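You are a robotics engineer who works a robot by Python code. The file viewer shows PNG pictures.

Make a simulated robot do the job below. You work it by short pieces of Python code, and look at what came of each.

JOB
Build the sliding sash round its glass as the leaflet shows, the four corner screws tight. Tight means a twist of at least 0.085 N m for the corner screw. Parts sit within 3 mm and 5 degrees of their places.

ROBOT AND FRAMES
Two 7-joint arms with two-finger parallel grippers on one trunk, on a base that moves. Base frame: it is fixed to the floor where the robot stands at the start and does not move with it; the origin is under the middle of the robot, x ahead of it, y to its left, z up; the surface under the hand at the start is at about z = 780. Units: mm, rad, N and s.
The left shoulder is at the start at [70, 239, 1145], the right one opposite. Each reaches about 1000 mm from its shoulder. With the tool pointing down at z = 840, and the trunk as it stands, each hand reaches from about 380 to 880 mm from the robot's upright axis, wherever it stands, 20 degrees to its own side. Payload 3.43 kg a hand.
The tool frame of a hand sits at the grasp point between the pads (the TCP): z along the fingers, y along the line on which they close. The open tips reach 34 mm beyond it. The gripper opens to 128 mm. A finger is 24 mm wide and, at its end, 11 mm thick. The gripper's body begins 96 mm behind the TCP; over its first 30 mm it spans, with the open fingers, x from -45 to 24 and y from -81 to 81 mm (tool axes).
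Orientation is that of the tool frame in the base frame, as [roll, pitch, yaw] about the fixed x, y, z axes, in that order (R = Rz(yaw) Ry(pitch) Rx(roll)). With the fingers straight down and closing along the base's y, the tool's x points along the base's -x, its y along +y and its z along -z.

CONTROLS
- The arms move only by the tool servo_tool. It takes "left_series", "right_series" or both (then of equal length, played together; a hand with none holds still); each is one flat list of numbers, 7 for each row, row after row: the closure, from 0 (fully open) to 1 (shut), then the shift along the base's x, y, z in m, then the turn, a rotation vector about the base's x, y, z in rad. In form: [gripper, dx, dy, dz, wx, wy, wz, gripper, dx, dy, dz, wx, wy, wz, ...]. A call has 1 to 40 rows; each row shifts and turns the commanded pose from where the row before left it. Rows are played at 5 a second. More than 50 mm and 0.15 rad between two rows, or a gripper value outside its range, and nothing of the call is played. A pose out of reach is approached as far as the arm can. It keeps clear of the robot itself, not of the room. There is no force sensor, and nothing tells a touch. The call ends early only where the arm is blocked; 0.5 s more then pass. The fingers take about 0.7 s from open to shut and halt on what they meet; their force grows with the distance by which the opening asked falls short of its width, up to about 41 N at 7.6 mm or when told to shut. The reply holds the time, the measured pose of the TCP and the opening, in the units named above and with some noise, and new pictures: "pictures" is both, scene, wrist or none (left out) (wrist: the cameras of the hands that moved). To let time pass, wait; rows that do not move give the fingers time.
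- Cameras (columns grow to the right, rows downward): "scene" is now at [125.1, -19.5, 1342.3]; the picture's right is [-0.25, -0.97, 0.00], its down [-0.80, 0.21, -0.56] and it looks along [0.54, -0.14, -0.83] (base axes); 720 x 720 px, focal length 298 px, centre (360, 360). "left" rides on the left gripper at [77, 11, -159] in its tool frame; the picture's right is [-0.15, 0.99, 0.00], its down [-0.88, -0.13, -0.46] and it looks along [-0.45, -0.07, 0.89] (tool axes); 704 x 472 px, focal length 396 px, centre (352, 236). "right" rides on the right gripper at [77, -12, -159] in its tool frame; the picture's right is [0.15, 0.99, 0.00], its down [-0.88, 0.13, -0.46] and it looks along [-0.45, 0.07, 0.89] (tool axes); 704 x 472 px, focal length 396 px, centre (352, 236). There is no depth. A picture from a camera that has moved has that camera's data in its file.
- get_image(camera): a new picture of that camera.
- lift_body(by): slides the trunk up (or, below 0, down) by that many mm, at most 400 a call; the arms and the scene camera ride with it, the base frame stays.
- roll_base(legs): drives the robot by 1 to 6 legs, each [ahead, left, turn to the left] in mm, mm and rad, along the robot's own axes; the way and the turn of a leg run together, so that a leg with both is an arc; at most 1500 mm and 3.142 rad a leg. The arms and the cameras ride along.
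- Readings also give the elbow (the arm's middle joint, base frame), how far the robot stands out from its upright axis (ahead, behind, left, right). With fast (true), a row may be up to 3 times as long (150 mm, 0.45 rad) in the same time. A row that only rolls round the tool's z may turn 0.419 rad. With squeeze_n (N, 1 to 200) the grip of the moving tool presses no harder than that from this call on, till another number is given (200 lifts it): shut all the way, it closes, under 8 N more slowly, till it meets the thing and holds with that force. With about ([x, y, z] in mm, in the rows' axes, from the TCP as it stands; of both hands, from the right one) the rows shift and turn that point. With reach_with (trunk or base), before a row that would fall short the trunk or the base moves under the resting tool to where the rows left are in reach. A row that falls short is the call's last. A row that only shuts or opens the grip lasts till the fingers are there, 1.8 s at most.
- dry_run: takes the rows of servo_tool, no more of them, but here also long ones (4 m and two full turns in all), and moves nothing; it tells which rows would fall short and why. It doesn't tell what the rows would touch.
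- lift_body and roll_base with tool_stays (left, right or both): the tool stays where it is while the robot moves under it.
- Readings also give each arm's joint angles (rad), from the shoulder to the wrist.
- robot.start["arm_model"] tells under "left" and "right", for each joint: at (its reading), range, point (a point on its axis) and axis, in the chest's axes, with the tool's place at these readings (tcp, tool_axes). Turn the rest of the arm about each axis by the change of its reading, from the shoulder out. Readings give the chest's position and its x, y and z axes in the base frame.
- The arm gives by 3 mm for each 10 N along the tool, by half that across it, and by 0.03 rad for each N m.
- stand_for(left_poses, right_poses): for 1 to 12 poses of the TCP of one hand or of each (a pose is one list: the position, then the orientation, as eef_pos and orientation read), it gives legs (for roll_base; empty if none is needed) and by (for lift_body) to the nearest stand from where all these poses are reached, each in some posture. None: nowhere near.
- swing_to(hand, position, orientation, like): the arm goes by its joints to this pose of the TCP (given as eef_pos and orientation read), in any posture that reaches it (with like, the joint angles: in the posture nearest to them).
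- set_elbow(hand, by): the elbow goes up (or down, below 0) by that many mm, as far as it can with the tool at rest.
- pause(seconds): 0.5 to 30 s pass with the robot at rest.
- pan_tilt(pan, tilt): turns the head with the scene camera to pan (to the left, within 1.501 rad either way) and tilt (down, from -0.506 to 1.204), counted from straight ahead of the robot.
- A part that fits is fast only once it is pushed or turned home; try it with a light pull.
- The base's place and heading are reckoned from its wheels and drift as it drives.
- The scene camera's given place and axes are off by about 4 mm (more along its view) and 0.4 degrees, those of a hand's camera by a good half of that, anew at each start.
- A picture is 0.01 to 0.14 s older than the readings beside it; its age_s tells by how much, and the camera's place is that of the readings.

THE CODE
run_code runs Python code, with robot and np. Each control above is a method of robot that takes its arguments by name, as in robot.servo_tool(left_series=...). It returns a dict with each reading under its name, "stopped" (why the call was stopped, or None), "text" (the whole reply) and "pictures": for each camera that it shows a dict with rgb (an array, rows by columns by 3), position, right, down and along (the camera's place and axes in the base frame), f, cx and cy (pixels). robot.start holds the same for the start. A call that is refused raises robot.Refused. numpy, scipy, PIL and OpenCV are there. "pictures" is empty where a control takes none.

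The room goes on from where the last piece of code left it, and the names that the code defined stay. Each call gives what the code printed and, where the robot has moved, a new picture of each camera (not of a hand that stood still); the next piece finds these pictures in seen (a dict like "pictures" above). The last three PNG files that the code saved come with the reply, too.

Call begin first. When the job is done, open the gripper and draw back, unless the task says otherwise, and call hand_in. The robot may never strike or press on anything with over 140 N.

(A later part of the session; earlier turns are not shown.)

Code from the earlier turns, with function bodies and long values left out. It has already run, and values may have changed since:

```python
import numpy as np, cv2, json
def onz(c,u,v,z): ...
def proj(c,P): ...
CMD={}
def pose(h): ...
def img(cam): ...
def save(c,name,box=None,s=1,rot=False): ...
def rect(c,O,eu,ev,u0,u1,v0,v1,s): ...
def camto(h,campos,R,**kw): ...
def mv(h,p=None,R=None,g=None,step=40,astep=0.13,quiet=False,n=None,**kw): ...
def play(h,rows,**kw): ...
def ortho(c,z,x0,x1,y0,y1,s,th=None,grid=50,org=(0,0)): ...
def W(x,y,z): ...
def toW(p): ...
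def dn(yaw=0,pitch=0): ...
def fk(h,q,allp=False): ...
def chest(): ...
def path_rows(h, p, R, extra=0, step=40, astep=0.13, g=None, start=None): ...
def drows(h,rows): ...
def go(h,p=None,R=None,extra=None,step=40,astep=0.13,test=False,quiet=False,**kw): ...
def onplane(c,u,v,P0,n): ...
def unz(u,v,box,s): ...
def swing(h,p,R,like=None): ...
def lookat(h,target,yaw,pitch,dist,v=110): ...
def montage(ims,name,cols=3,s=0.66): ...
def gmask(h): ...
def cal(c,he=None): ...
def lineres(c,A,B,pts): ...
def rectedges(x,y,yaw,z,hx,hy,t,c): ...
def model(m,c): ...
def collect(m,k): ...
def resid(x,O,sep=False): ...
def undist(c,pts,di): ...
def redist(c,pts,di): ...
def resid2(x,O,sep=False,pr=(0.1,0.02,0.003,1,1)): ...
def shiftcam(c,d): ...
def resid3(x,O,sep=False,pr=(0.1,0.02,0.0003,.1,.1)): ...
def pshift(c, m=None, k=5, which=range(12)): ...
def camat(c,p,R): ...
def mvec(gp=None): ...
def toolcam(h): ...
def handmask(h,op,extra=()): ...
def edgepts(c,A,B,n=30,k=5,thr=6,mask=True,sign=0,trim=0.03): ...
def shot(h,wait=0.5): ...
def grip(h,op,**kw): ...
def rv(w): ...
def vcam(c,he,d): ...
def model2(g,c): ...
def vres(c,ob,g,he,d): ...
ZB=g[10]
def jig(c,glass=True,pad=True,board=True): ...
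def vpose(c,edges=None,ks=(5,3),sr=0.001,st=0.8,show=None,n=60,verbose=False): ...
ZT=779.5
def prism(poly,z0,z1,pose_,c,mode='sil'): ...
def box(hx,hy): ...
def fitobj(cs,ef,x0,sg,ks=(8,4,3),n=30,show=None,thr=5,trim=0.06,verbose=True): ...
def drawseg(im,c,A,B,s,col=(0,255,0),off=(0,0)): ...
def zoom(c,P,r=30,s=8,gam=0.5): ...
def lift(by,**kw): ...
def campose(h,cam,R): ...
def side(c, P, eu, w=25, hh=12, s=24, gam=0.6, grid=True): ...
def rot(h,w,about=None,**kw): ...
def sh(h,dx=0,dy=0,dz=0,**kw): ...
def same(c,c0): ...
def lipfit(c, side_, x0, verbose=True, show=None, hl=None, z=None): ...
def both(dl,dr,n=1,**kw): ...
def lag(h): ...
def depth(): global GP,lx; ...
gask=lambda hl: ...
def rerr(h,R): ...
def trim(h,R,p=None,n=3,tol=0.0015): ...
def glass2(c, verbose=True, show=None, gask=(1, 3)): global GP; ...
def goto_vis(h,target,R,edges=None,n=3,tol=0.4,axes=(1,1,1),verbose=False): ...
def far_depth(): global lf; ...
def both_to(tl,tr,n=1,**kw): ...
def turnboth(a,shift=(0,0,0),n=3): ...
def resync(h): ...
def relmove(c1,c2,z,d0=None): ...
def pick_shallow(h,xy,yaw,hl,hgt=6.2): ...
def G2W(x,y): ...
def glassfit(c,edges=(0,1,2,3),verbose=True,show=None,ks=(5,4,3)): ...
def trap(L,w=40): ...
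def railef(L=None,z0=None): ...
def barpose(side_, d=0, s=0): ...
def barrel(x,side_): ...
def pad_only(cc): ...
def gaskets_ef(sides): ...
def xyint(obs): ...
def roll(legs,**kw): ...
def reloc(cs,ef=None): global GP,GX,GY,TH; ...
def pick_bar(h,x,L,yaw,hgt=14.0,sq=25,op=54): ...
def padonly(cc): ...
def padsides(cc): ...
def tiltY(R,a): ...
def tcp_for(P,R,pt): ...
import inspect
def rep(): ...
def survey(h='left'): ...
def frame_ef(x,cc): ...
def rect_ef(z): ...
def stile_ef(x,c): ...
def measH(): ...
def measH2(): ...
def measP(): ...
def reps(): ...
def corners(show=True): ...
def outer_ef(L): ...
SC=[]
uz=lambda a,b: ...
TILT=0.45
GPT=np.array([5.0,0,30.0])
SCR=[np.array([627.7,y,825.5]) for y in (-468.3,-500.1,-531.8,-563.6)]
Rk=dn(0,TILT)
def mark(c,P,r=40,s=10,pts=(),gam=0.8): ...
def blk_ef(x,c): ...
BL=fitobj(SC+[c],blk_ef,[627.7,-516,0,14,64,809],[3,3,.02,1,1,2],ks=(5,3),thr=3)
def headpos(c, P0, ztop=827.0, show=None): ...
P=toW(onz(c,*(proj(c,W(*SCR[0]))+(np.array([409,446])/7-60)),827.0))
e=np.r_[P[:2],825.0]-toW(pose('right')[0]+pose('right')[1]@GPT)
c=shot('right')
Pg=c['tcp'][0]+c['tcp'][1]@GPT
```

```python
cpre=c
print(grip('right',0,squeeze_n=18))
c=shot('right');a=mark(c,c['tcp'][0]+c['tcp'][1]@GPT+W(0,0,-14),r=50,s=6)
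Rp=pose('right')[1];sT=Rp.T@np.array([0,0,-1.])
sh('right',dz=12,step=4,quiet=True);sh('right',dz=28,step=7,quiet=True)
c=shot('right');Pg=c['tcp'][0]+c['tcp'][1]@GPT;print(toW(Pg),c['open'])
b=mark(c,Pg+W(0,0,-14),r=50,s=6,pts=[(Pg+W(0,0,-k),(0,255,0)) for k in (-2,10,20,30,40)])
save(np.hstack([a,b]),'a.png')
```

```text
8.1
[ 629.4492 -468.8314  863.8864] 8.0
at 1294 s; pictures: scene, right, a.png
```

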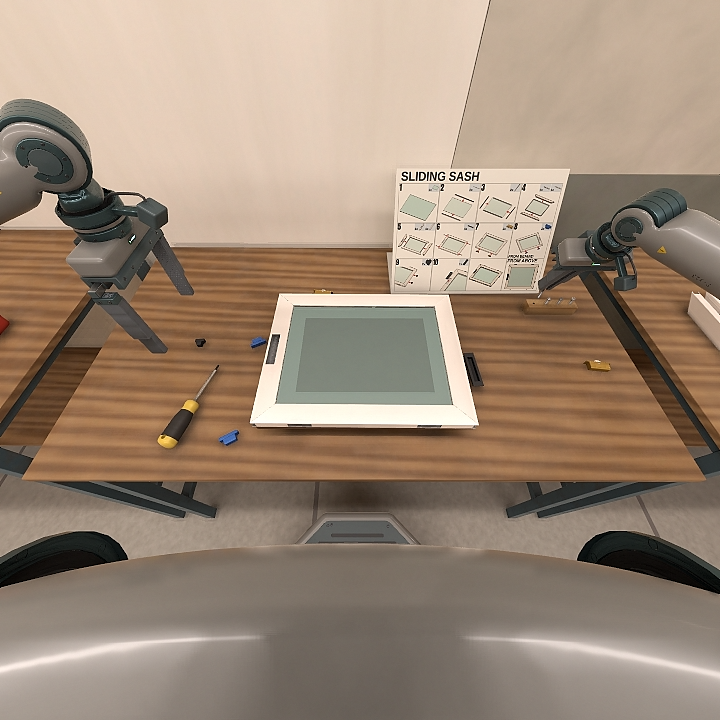

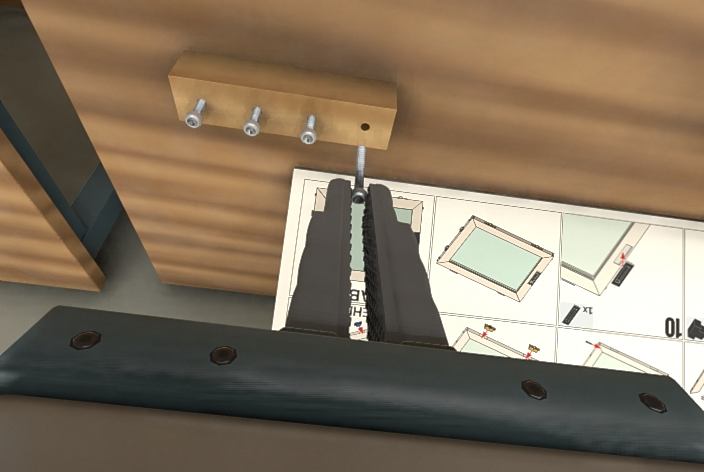

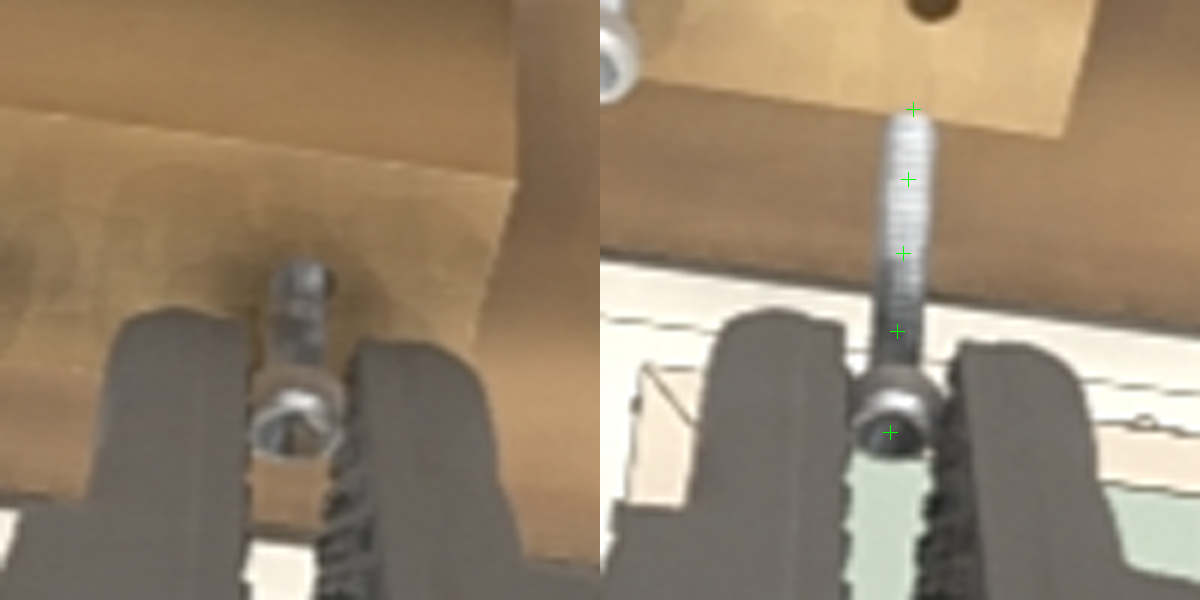

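```python
GP=np.array([438.27,-14.78,-0.0082])
def holeP(sx,sy): return np.r_[G2W(141*sx,209.9*sy),ZB+9]
dRs=Rk.T@Rp
TIPT=GPT+37.5*sT
sh('right',dx=-60,dz=50,quiet=True)
go('right',W(480,-400,960),dn(-np.pi/2,0),extra=0,quiet=True)
Ri=dn(-np.pi/2+GP[2],TILT-np.pi/2)@dRs;print(toW(Ri@sT))
hN=holeP(-1,-1)
go('right',tcp_for(hN+[0,-50,70],Ri,TIPT),Ri,extra=0)
go('right',tcp_for(hN+[0,-15,0],Ri,TIPT),Ri,extra=0,step=20)
go('left',W(380,0,1000),dn(np.pi/2),extra=0,quiet=True)
go('left',W(hN[0]+90,hN[1]+50,925),dn(np.pi/2,-0.15),extra=0)
cl=shot('left');cr=shot('right',0)
T=cr['tcp'][0]+cr['tcp'][1]@TIPT;print(toW(T)-hN)
save(np.hstack([mark(cc,T,r=45,s=7,pts=[(T,(0,255,0)),(W(*hN),(255,0,0))]) for cc in (cl,cr)]),'a.png')
```

```text
[ 0.0082  1.     -0.    ]
right W [ 293.2 -339.6  927. ] err [-1.8  0.6  0.1] [0.003 0.004 0.004] q [ 0.64  1.64 -1.13  2.08 -0.45  0.95 -1.82] t 1300.5
right W [ 293.4 -306.3  857.3] err [-1.5 -1.1  0.4] [0.004 0.003 0.003] q [ 0.56  1.51 -1.18  2.06 -0.52  0.82 -1.87] t 1301.8
left W [ 386.  -172.2  925.9] err [0.4 1.3 0.9] [0.005 0.007 0.001] q [ 1.42 -0.02 -1.46  1.78 -1.72  1.56  0.21] t 1306.5
[ -1.9283 -16.6334   0.7649]
at 1307 s; pictures: scene, right, left, a.png
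```

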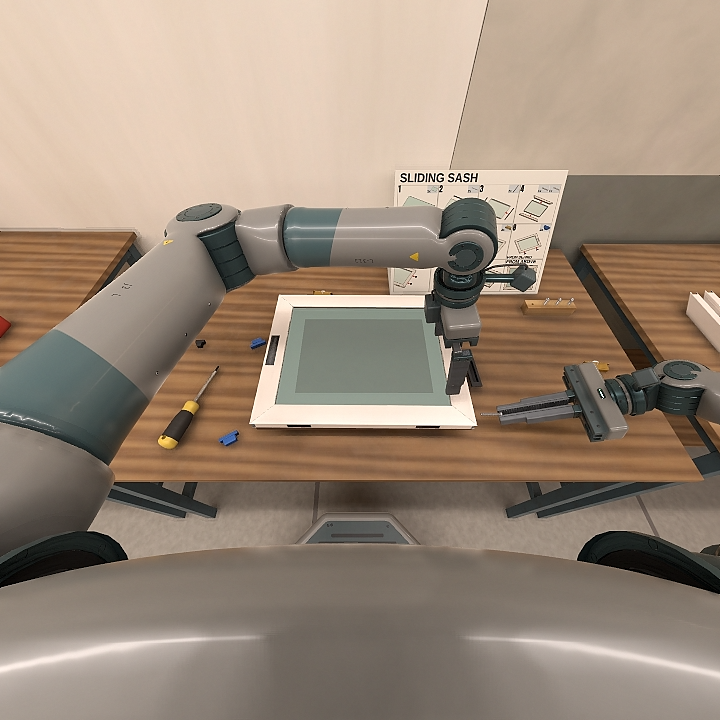

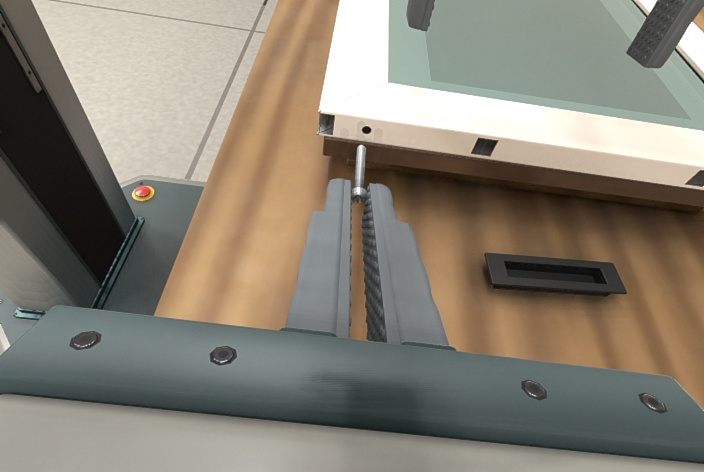

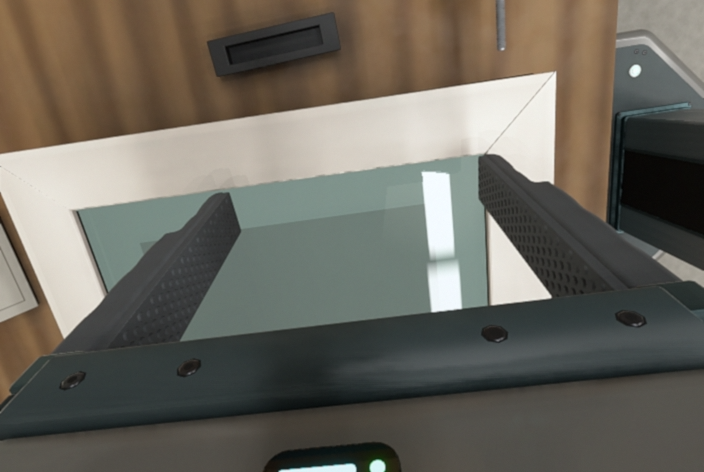

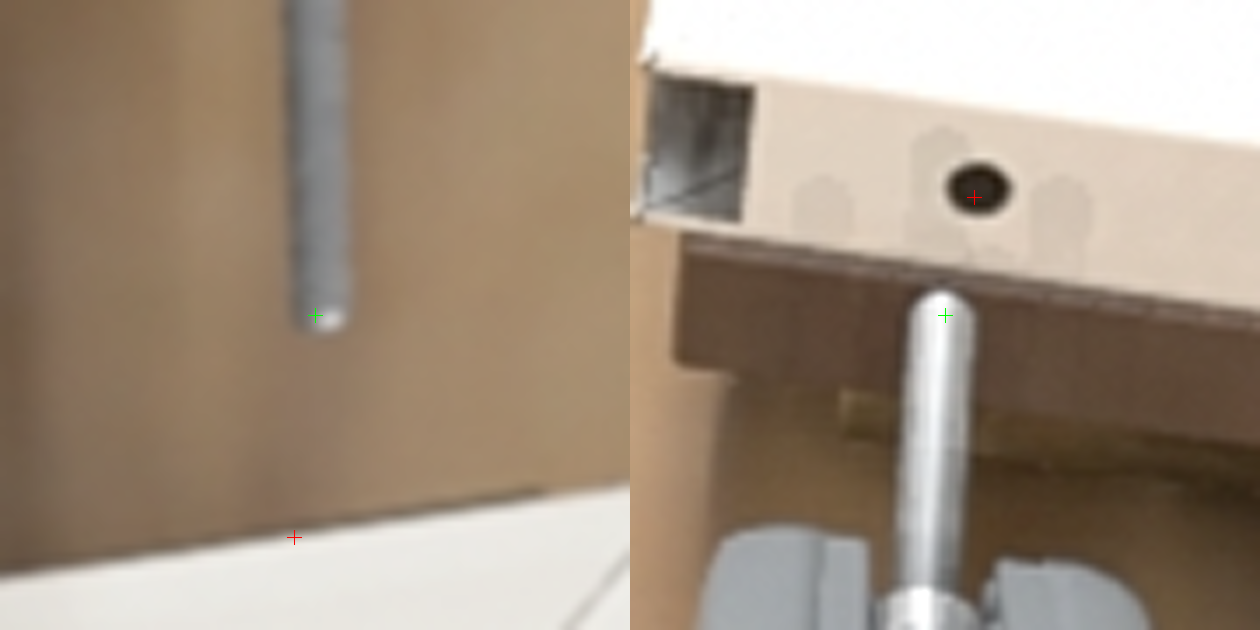

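```python
FH=[170.45,209.9]
def fr_edges(cc,pad=True,GPx=None):
    g=GP if GPx is None else GPx
    out=prism(box(*FH),ZB,ZB+18,g,cc,mode='sil')     # bottom edge where the face is seen
    E=[(e[0],e[1]) for e in out]
    E+=[(e[0],e[1]) if e[2] else None for e in prism(box(*FH),ZB,ZB+18,g,cc,mode='top')]
    inn=prism(box(FH[0]-40,FH[1]-40),ZB,ZB+18,g,cc,mode='top')
    E+=[(e[0],e[1]) if e[2] else None for e in inn]
    if pad: E+=padonly(cc)[4:8]
    return E
def cyl_edges(c,A,B,r):
    u=(B-A)/np.linalg.norm(B-A);n=np.cross(u,(A+B)/2-c['position']);n/=np.linalg.norm(n)
    return [(A+n*r,B+n*r),(A-n*r,B-n*r)]
def holefit(c,P,r=2.95,show=False):
    # centroid of the dark hole on the face plane through P (W), normal along Y
    s=10;im=rect(c,W(*P),W(np.cos(GP[2]),np.sin(GP[2]),0),np.array([0,0,1.]),-6,6,-6,6,s).astype(float).mean(2)
    bg=np.median(im[[0,1,-2,-1]]);w=np.clip((bg*0.8-im)/(bg*0.3),0,1)
    U,V=np.meshgrid(np.arange(-6,6,1/s),np.arange(6,-6,-1/s));return np.array([(w*U).sum(),(w*V).sum()])/w.sum(),np.sqrt(w.sum()/np.pi)/s
vl=vpose(cl,fr_edges,verbose=2);vr=vpose(cr,fr_edges,verbose=2)
print(holefit(vr,hN))
def screw_ef(sy):
    def ef(x,c):
        d=W(np.sin(x[3]),-sy*np.cos(x[3])*np.cos(x[4]),np.sin(x[4]));T=W(*x[:3])
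        E=cyl_edges(c,T-d*26,T-d*3,x[5])
        v=(T-c['position']);v/=np.linalg.norm(v)
        if abs(v@d)<0.25:
            n=np.cross(d,v);n/=np.linalg.norm(n);E.append((T-n*1.0,T+n*1.0))
        else: E.append(None)
        return E
    return ef
for v in (vl,vr): v['mask']=np.ones((472,704),np.uint8)
T0=toW(T)+[0,1.2,0]
x=fitobj([vl,vr],screw_ef(-1),np.r_[T0,0.008,0,2.2],[3,3,3,.03,.03,.3],ks=(3,3,2),n=25);print(x[:3]-hN)
```

```text
vis tcp [ 385.69 -172.39  925.72] cmd [ 385.6 -173.5  925. ] d [-0.11 -0.01 -0.28] [-0.1  1.3 -0.9] [(0, 59, -0.09), (1, 12, 0.12), (3, 7, -0.02), (8, 52, 0.24), (15, 4, 0.6)]
vis tcp [ 292.8  -306.83  856.97] cmd [ 294.9 -305.2  856.9] d [-0.44  0.05 -0.63] [-0.3  0.6 -0.6] [(0, 44, -0.87), (1, 4, 0.49), (3, 20, 0.21), (4, 40, 0.19), (8, 50, 0.04), (11, 20, -0.18), (13, 36, 0.0)]
(array([-0.1247,  0.2411]), np.float64(2.7950982025271407))
fit [ 293.0704 -238.7993  849.3239    0.0005   -0.0041    2.3423] +- [0.112 0.098 0.36  0.007 0.022 0.039] res 0.06 [(0, 0, 23), (0, 1, 24), (0, 2, 15), (1, 0, 25), (1, 1, 22)]
[ -2.4832 -15.2826   0.8647]
at 1307 s; pictures: none, as the robot has not moved
```

```python
def measS(h,o,hP,sy,guess=None,show=True):
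    ch=vpose(shot(h),fr_edges);co_=vpose(shot(o,0),fr_edges)
    T=toW(ch['tcp'][0]+ch['tcp'][1]@TIPT) if guess is None else guess
    for v in (ch,co_): v['mask']=np.ones((472,704),np.uint8)
    x=fitobj([co_,ch],screw_ef(sy),np.r_[T+[0,-sy*1.2,0],-sy*-GP[2]*0,0,2.34],[3,3,3,.03,.03,.05],ks=(4,3,2),n=25,verbose=False)
    print('tip-hole',(x[:3]-hP).round(2),'ang',x[3:5].round(3),'tcp-based',(T-hP).round(2),'lag',lag(h))
    if show: save(np.hstack([mark(cc,W(*hP),r=45,s=7,pts=[(W(*x[:3]),(0,255,0)),(W(*hP),(255,0,0))]) for cc in (co_,ch)]),'a.png')
    return x[:3]-hP,ch,co_
sh('right',dx=2.4,dy=11,dz=-0.6,step=6,quiet=True)
e,ch,co_=measS('right','left',hN,-1)
```

```text
tip-hole [ 0.31 -3.24  1.16] ang [0.015 0.009] tcp-based [ 0.33 -4.48  0.38] lag [-1.2  0.   0.1]
at 1309 s; pictures: scene, right, a.png
```

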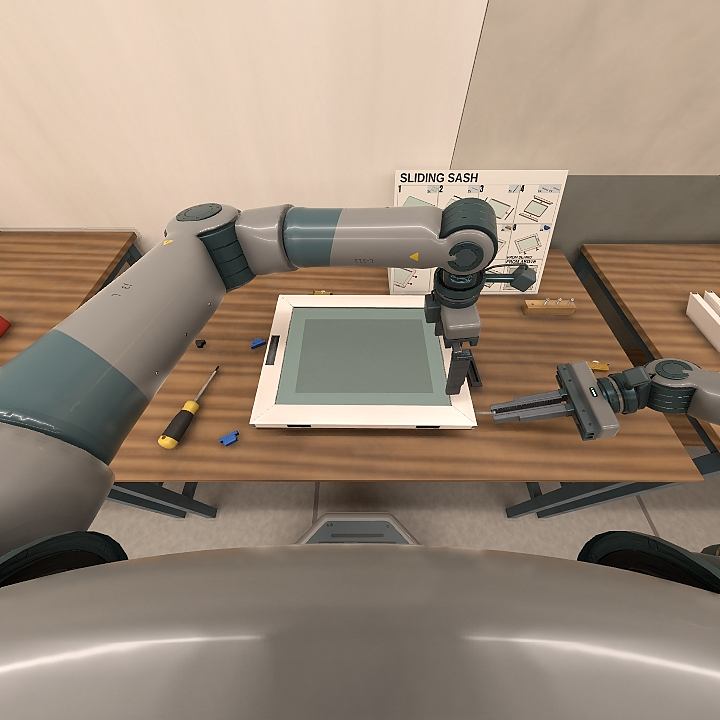

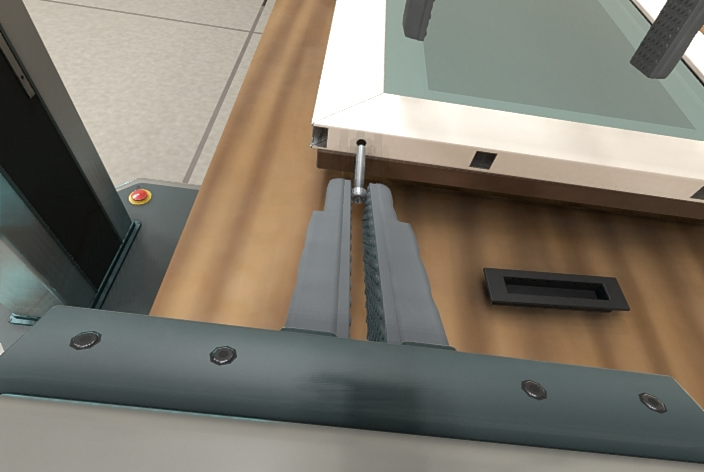

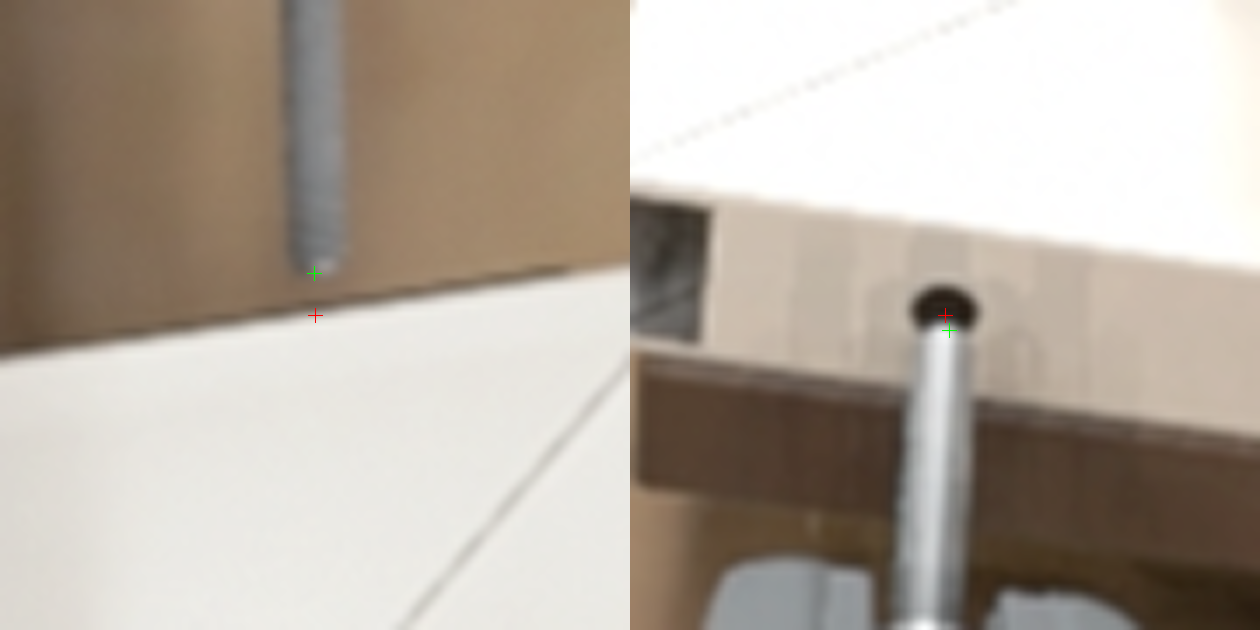

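```python
def stepS(h,o,hP,d,ims):
    sh(h,*d,quiet=True);ch=vpose(shot(h),fr_edges);co_=vpose(shot(o,0),fr_edges)
    T=toW(ch['tcp'][0]+ch['tcp'][1]@TIPT)
    print('tip(tcp)',(T-hP).round(2),'lag',lag(h),'rot',rerr(h,CMD[h][1]).round(3),'open',ch['open'],'other d',co_['d'][:3].round(2))
    ims.append(np.vstack([mark(cc,W(*hP)+W(0,np.sign(hP[1])*10,0),r=40,s=5,pts=[(W(*hP),(255,0,0))]) for cc in (co_,ch)]))
ims=[]
stepS('right','left',hN,(-0.1,2.2,-0.3),ims)
stepS('right','left',hN,(0,2.0,0),ims)
stepS('right','left',hN,(0,2.0,0),ims)
save(np.hstack(ims),'a.png')
```

```text
tip(tcp) [ 0.26 -2.17  0.24] lag [-1.5  0.5 -0.2] rot [0.001 0.004 0.003] open 8.0 other d [-0.14 -0.05 -0.24]
tip(tcp) [ 0.2  -0.15  0.36] lag [-1.9  0.5  0.4] rot [0.001 0.004 0.003] open 8.0 other d [-0.14 -0.04 -0.24]
tip(tcp) [0.09 2.24 0.16] lag [-0.6  0.3  0.6] rot [0.001 0.004 0.003] open 8.0 other d [-0.13 -0.04 -0.23]
at 1312 s; pictures: scene, right, a.png
```

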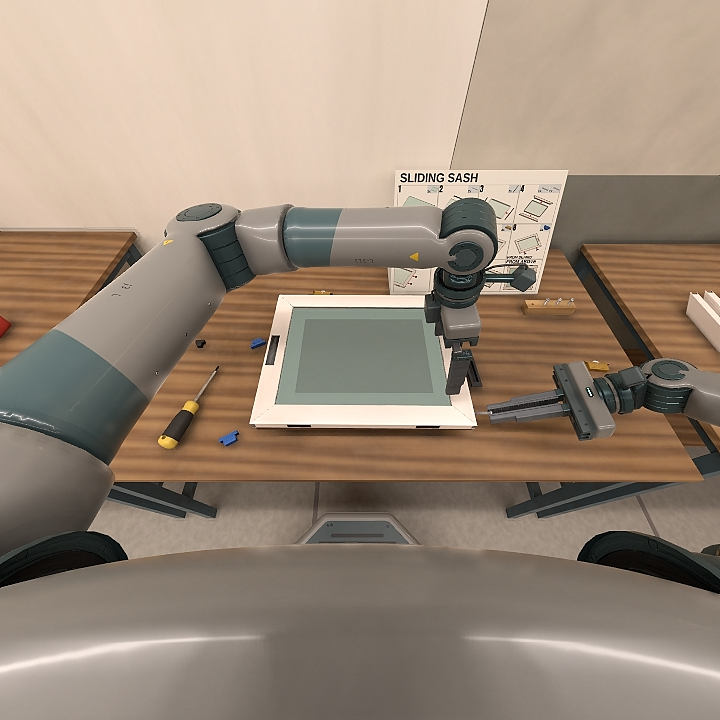

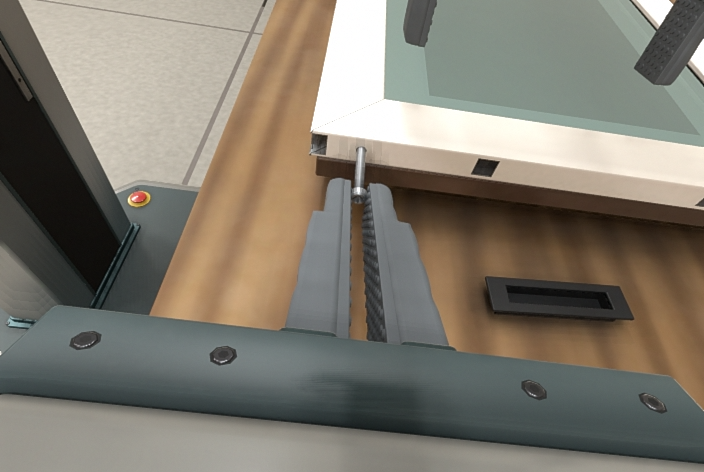

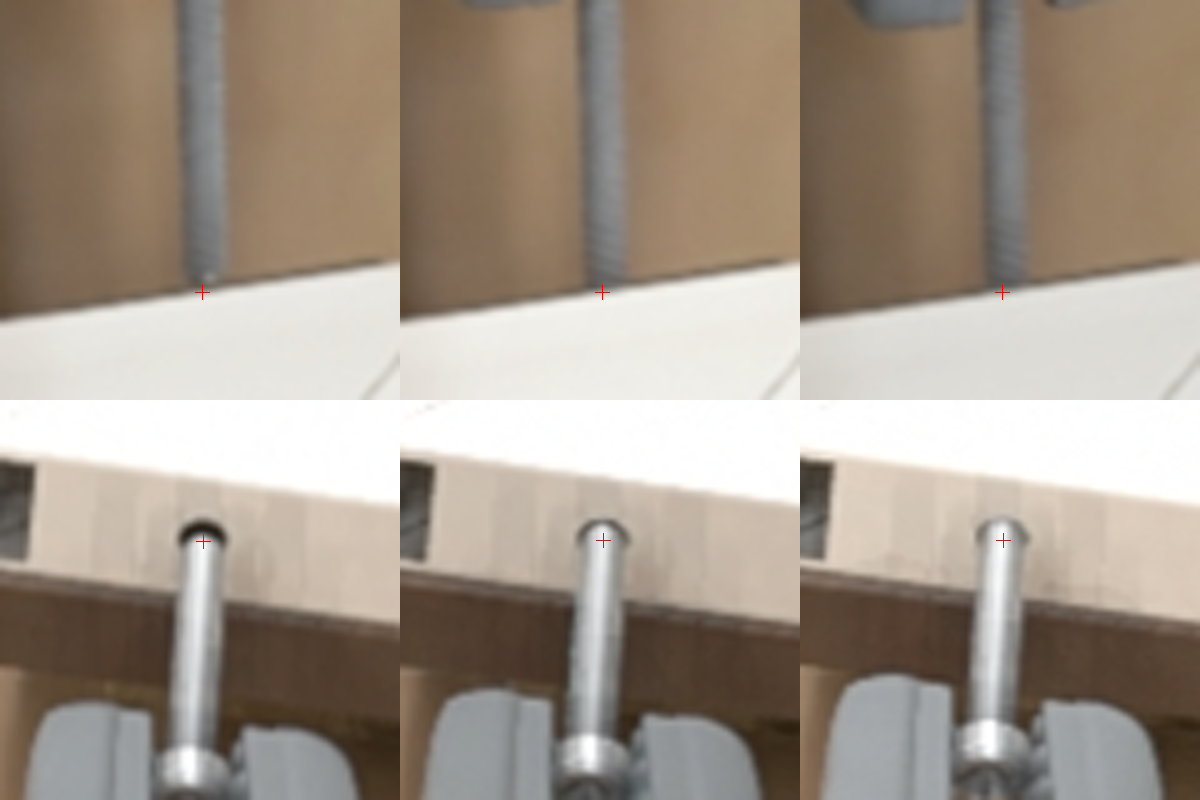

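```python
def feed(h,o,hP,sy,steps,lim=1.6):
    ims=[];d0=None;prev=None
    for st in steps:
        ch=vpose(shot(h,0),fr_edges) if prev is None else ch
        T=toW(ch['tcp'][0]+ch['tcp'][1]@TIPT)-hP
        if d0 is None: d0=vpose(shot(o,0),fr_edges)['d'];prev=T
        corr=-0.6*np.array([T[0]-GP[2]*-T[1]*1.0*0,0,T[2]-0.2]);corr=np.clip(corr,-0.5,0.5)
        sh(h,corr[0]-sy*st*-GP[2],-sy*st,corr[2],quiet=True,step=3)
        ch=vpose(shot(h),fr_edges);co_=vpose(shot(o,0),fr_edges);T=toW(ch['tcp'][0]+ch['tcp'][1]@TIPT)-hP
        fm=co_['d'][:3]-d0[:3];adv=-sy*(T[1]-prev[1]);prev=T
        print('tip',T.round(2),'adv',adv.round(2),'of',st,'lag',lag(h),'rot',rerr(h,CMD[h][1]).round(3),'open',ch['open'],'frame',(-fm).round(2))
        ims.append(np.vstack([mark(cc,W(*hP)+W(0,sy*10,0),r=40,s=4,pts=[(W(*hP),(255,0,0))]) for cc in (co_,ch)]))
        if abs(fm[1])>0.25 or adv<st-1.2: print('stop');break
    save(np.hstack(ims[-5:]),'a.png')
feed('right','left',hN,-1,[4,4,4,4,3,2,2,1.5,1.5])
```

```text
tip [-0.    5.4   0.25] adv 3.19 of 4 lag [-1.8 -0.1  0.3] rot [0.001 0.004 0.003] open 8.0 frame [ 0.   -0.01  0.02]
tip [ 0.15 10.02 -0.15] adv 4.62 of 4 lag [-1.9  0.   1.1] rot [0.001 0.004 0.003] open 8.0 frame [-0.02 -0.01  0.02]
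tip [ 0.01 13.21  1.  ] adv 3.19 of 4 lag [-1.4 -0.6  0.7] rot [0.002 0.004 0.002] open 8.0 frame [ 0.   -0.    0.02]
tip [ 0.83 17.69  0.07] adv 4.48 of 4 lag [-1.9  0.2  0.4] rot [0.003 0.004 0.002] open 8.0 frame [ 0.   -0.    0.03]
tip [-0.21 21.1   0.1 ] adv 3.41 of 3 lag [-1.9 -1.   0.6] rot [0.003 0.004 0.002] open 8.0 frame [-0.   -0.    0.01]
tip [-0.28 21.59  0.6 ] adv 0.49 of 2 lag [-1.6 -1.9  1.2] rot [0.001 0.005 0.002] open 8.0 frame [0.01 0.01 0.02]
stop
at 1319 s; pictures: scene, right, a.png
```

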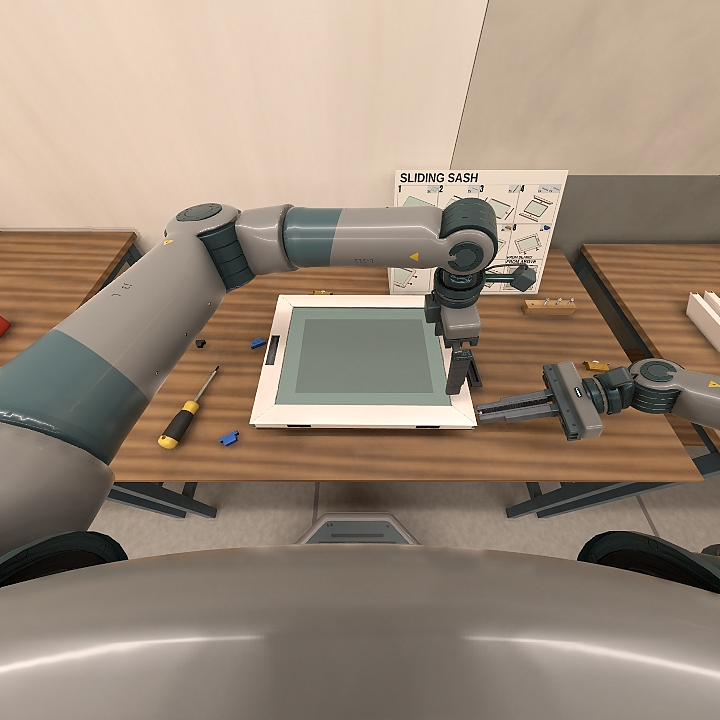

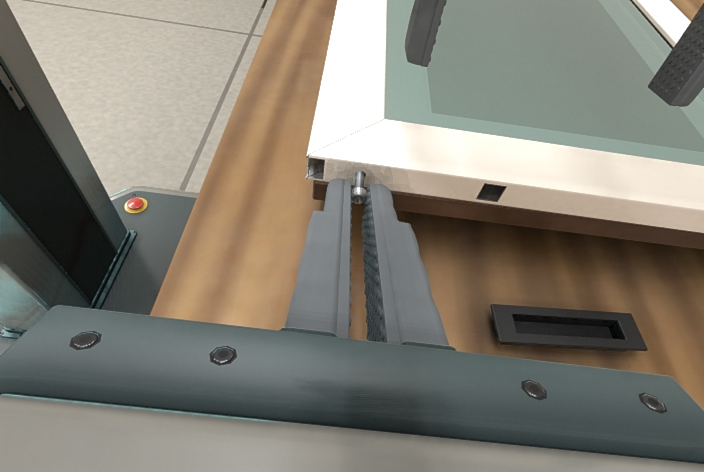

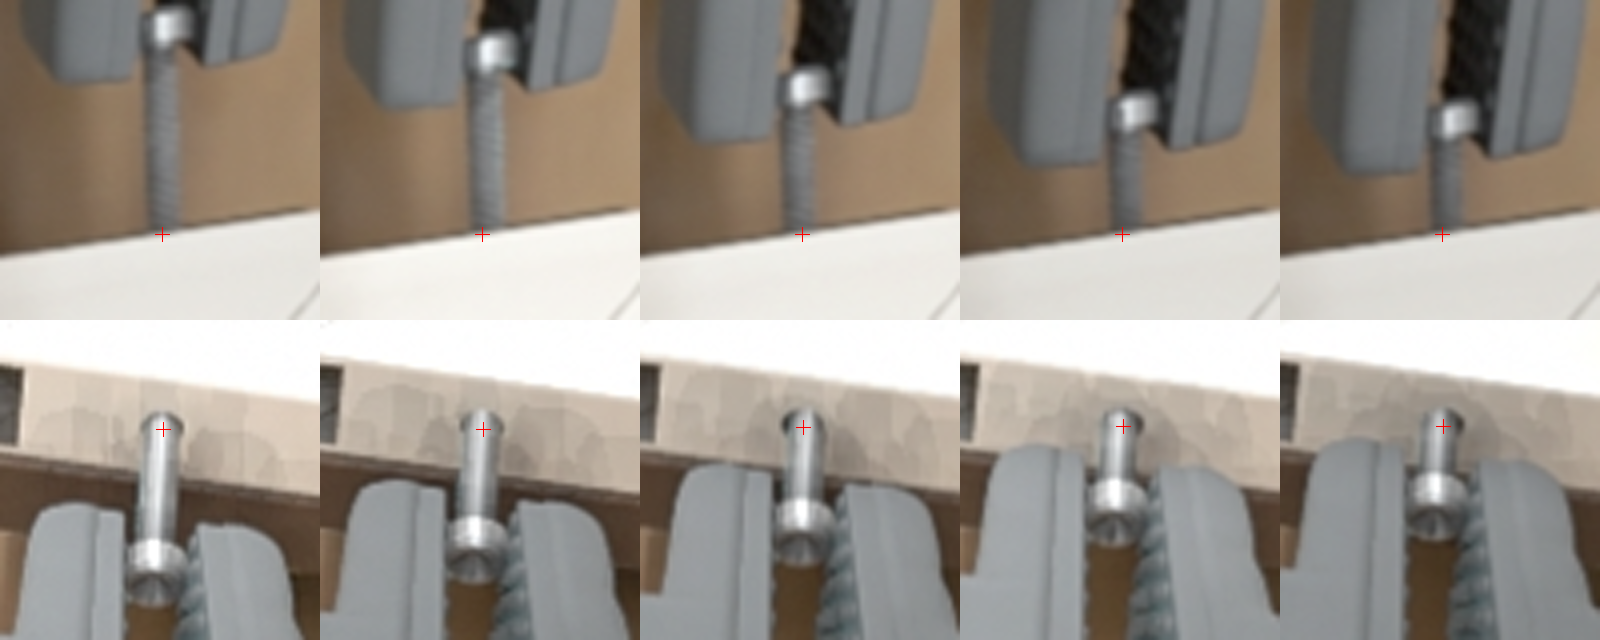

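```python
def track(c0,c1,P,r=9,sr=12):
    # image shift of a patch round P (base frame) between two pictures of a steady camera; gives W shift in the horizontal plane
    q=proj(c0,P);s=4
    g=lambda c,R:cv2.resize(cv2.getRectSubPix(c['sm'],(2*R,2*R),(float(q[0])-0.5,float(q[1])-0.5)),None,fx=s,fy=s,interpolation=cv2.INTER_CUBIC)
    m=cv2.matchTemplate(g(c1,r+sr),g(c0,r),cv2.TM_CCOEFF_NORMED);j,i=np.unravel_index(m.argmax(),m.shape)
    d=np.array([i,j])/s-sr;return toW(onz(c0,*(q+d),P[2])-P),m.max()
def feed2(h,o,hP,sy,steps,gap):
    ims=[];c0=vpose(shot(o,0),fr_edges);d0=c0['d']
    for st in steps:
        sh(h,-sy*st*-GP[2],-sy*st,0,quiet=True,step=3)
        ch=shot(h);c1=vpose(shot(o,0),fr_edges)
        d,q=track(c0,c1,W(*hP)+W(0,sy*(gap+2),0));adv=-sy*d[1];gap-=adv;c0=c1
        fm=c1['d'][:3]-d0[:3]
        print('gap',round(gap,2),'adv',adv.round(2),'of',st,'dx',d[0].round(2),round(q,2),'lag',lag(h),'rot',rerr(h,CMD[h][1]).round(3),'open',ch['open'],'frame',(-fm).round(2))
        ims.append(np.vstack([mark(cc,W(*hP)+W(0,sy*10,0),r=40,s=4,pts=[(W(*hP),(255,0,0)),(W(*hP)+W(0,sy*gap,0),(0,255,0))]) for cc in (c1,ch)]))
        if abs(fm[1])>0.25 or adv<0.3*st: print('stop');break
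    save(np.hstack(ims[-5:]),'a.png');return gap
gap=feed2('right','left',hN,-1,[1.5]*5,14.2)
```

```text
gap 12.13 adv 2.07 of 1.5 dx 1.05 0.99 lag [-0.6 -0.6  1.3] rot [0.002 0.004 0.002] open 8.0 frame [-0.01 -0.01 -0.01]
gap 10.92 adv 1.2 of 1.5 dx -0.1 1.0 lag [-0.4 -0.3  0.6] rot [0.002 0.004 0.002] open 8.0 frame [-0.03 -0.02 -0.04]
gap 8.9 adv 2.02 of 1.5 dx -0.22 0.99 lag [-1.5 -0.  -0.3] rot [0.002 0.004 0.002] open 8.0 frame [ 0.34 -0.65 -0.28]
stop
at 1322 s; pictures: scene, right, a.png
```

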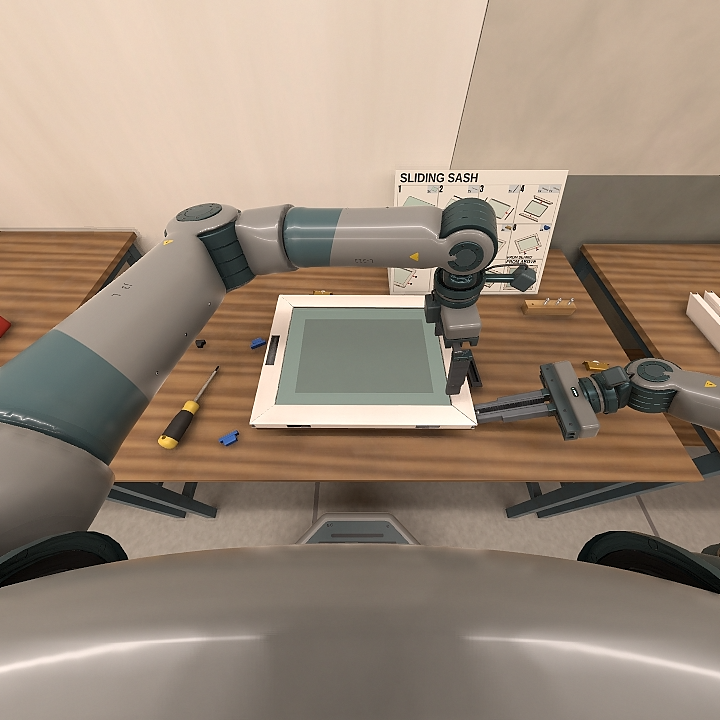

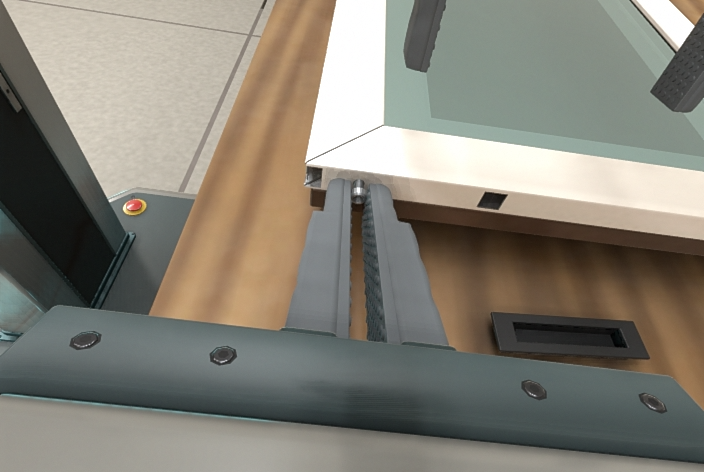

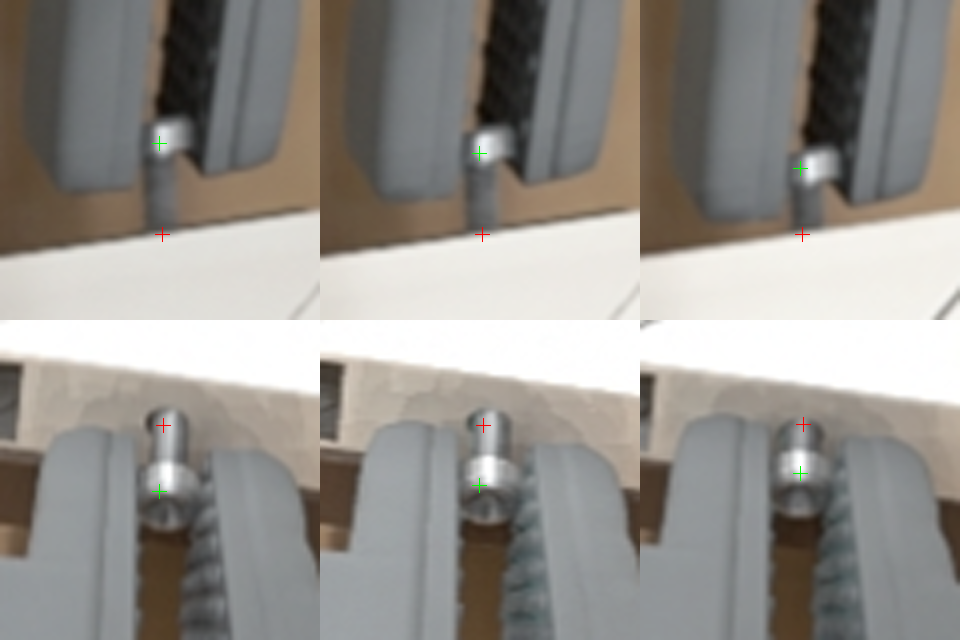

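```python
c1=shot('left',0)
P=G2W(-150,-195)
a=ortho(cl,ZB+18,P[0]-35,P[0]+35,P[1]-35,P[1]+35,8,grid=10);b=ortho(c1,ZB+18,P[0]-35,P[0]+35,P[1]-35,P[1]+35,8,grid=10)
P=G2W(150,-195)
a2=ortho(cl,ZB+18,P[0]-35,P[0]+35,P[1]-35,P[1]+35,8,grid=10);b2=ortho(c1,ZB+18,P[0]-35,P[0]+35,P[1]-35,P[1]+35,8,grid=10)
montage([a,b,a2,b2],'a.png',cols=2,s=1)
print(np.abs(cl['position']-c1['position']).max())
for sd,L in ((3,420),(0,340)):
    for cc in (cl,c1):
        x=fitobj([cc],outer_ef(L),barpose(sd),[3,3,.02],ks=(5,4,3),verbose=False,n=80);print(sd,barrel(x,sd).round(4))
save(img('scene')['rgb'][270:450,230:500].repeat(4,0).repeat(4,1),'b.png')
```

```text
0.19999999999998863
3 [ 0.1418 -0.0001 -0.001 ]
3 [-0.0967 -0.0001  0.0009]
0 [-0.2058 -0.0002  0.001 ]
0 [0.2297 0.001  0.0043]
at 1322 s; pictures: a.png, b.png
```

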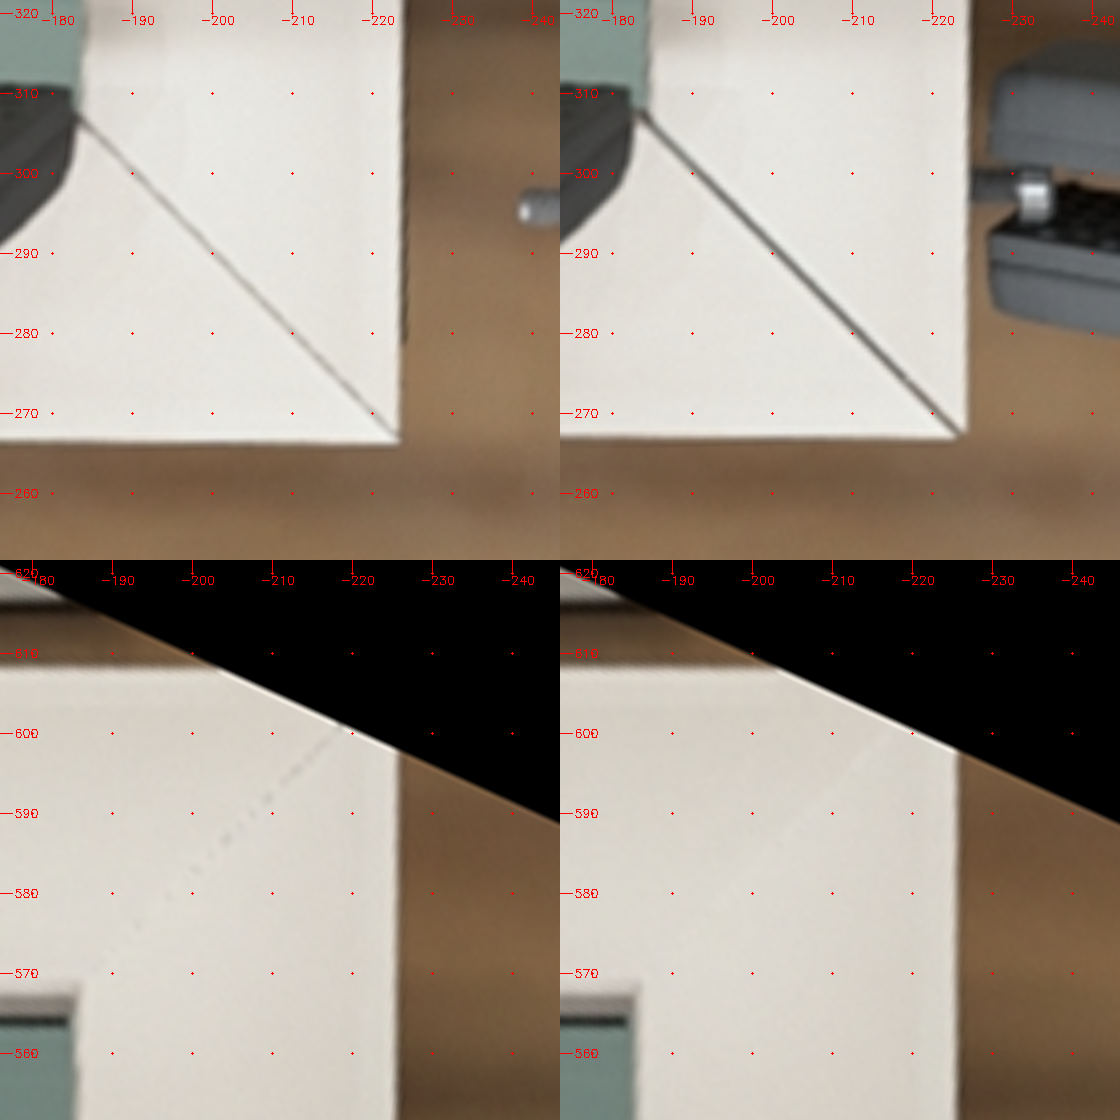

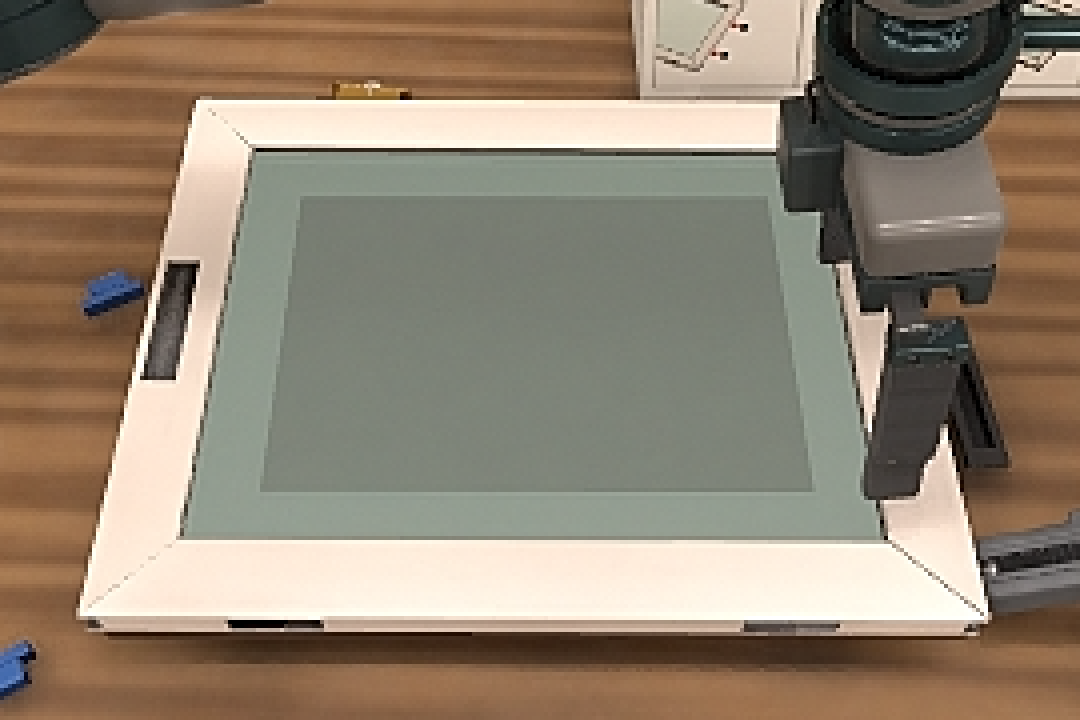

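```python
grip('right',18,squeeze_n=200);sh('right',dy=-25,step=8,quiet=True)
c2=shot('left');cr=shot('right',0)
P=G2W(-141,-205)
b=ortho(c2,ZB+9,P[0]-30,P[0]+30,P[1]-30,P[1]+30,10,grid=10)
save(np.hstack([b,mark(cr,W(*hN),r=30,s=10)]),'a.png')
```

```text
at 1324 s; pictures: scene, right, a.png
```

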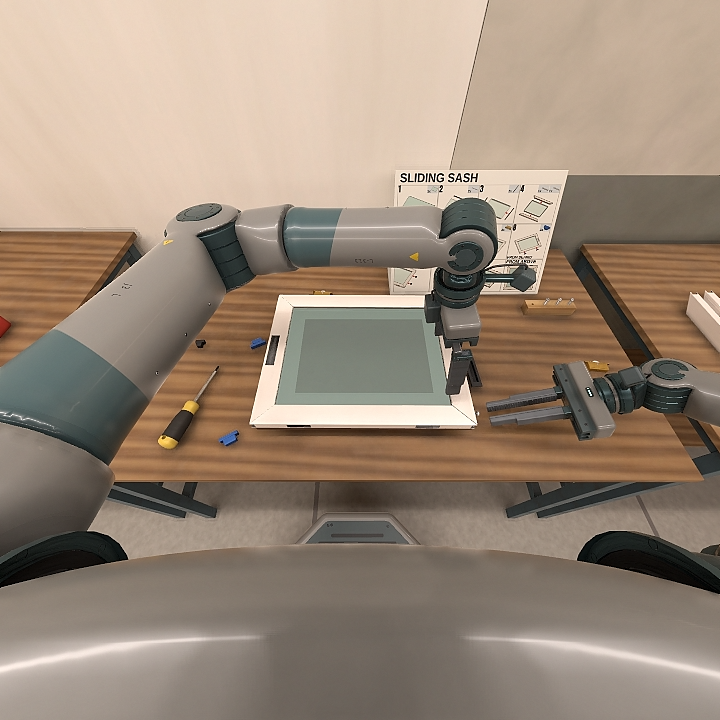

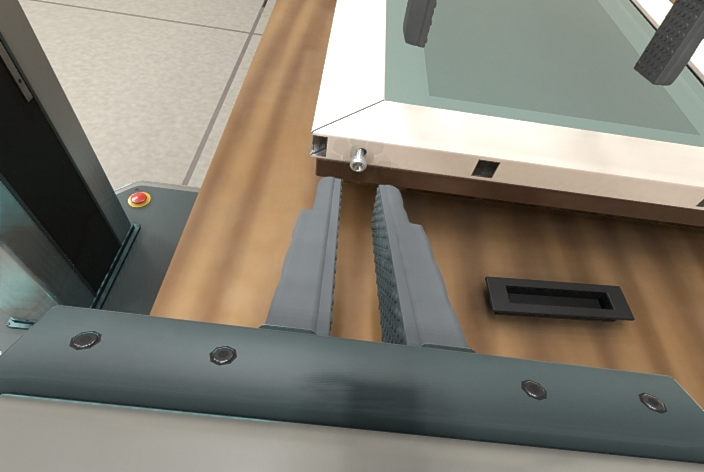

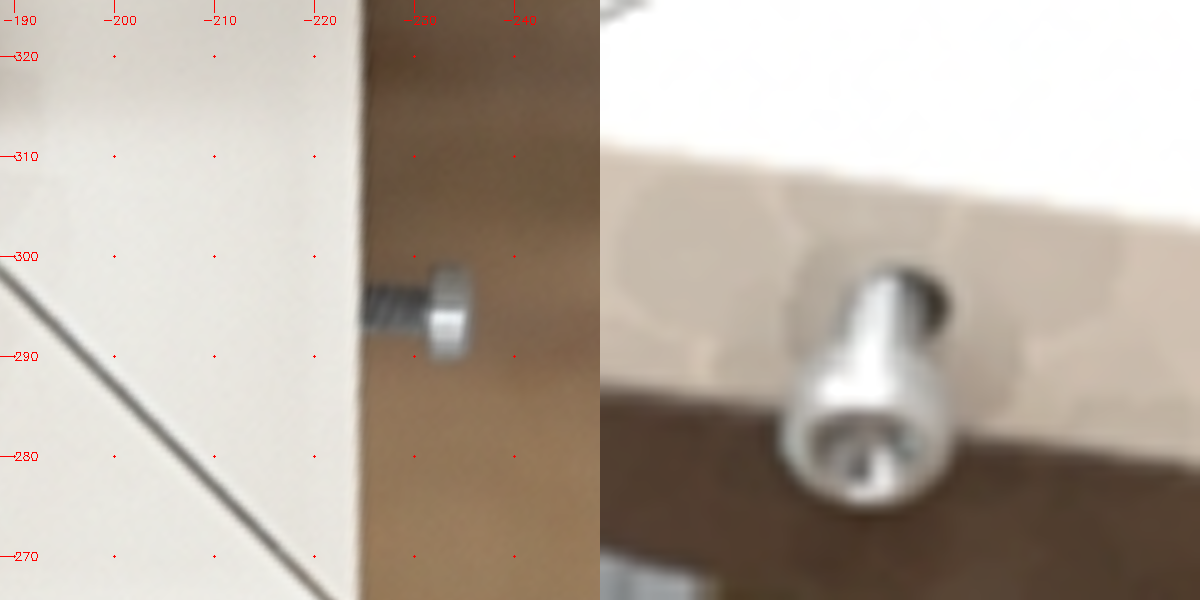

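```python
sh('right',dy=-30,dz=70,quiet=True)
go('right',W(480,-400,960),dn(-np.pi/2,0),extra=0,quiet=True)
HT=cpre
def head_err(h,c):
    # offset of the screw head from the grip point, by template of the first pick (right camera)
    Pg=c['tcp'][0]+c['tcp'][1]@GPT;q=proj(c,Pg+W(0,0,1));q0=proj(HT,HT['tcp'][0]+HT['tcp'][1]@GPT+W(0,0,1));s=4;r=9;sr=10
    g=lambda cc,qq,R:cv2.resize(cv2.getRectSubPix(cc['sm'],(2*R,2*R),(float(qq[0])-0.5,float(qq[1])-0.5)),None,fx=s,fy=s,interpolation=cv2.INTER_CUBIC)
    f=lambda im:np.ascontiguousarray(im[...,2]-0.6*im[...,0])
    m=cv2.matchTemplate(f(g(c,q,r+sr)),f(g(HT,q0,r)),cv2.TM_CCOEFF_NORMED);j,i=np.unravel_index(m.argmax(),m.shape)
    d=np.array([i,j])/s-sr;return toW(onz(c,*(q+d),Pg[2]+1)-Pg)*[1,1,0],m.max()
P2=np.array([629.5,-500.6,825.0])
grip('right',22,squeeze_n=200)
go('right',tcp_for(P2+[-30,0,70],Rk,GPT),Rk,extra=0,quiet=True)
go('right',tcp_for(P2+[1.5,1,14],Rk,GPT),Rk,extra=0,step=20)
e=P2-toW(pose('right')[0]+pose('right')[1]@GPT);print(e)
sh('right',dx=e[0],dy=e[1],dz=e[2],step=4,quiet=True)
c=shot('right');Pg=c['tcp'][0]+c['tcp'][1]@GPT;print(toW(Pg),rerr('right',Rk),head_err('right',c))
save(mark(c,Pg,r=40,s=10,pts=[(Pg+W(0,0,2),(255,0,0)),(Pg+W(0,0,-16.3),(0,255,0))]),'a.png')
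```

```text
right W [ 621.  -500.8  867.4] err [-1.4 -1.2 -0.8] [ 0.001  0.001 -0.003] q [ 1.06  1.11 -1.1   1.59 -1.99  1.18 -2.67] t 1333.2
[ -0.0273   0.248  -13.2032]
[ 630.0812 -501.8446  827.0032] [ 0.0005  0.001  -0.0033] (array([-2.5194,  0.4081,  0.    ]), np.float32(0.9817454))
at 1335 s; pictures: scene, right, a.png
```

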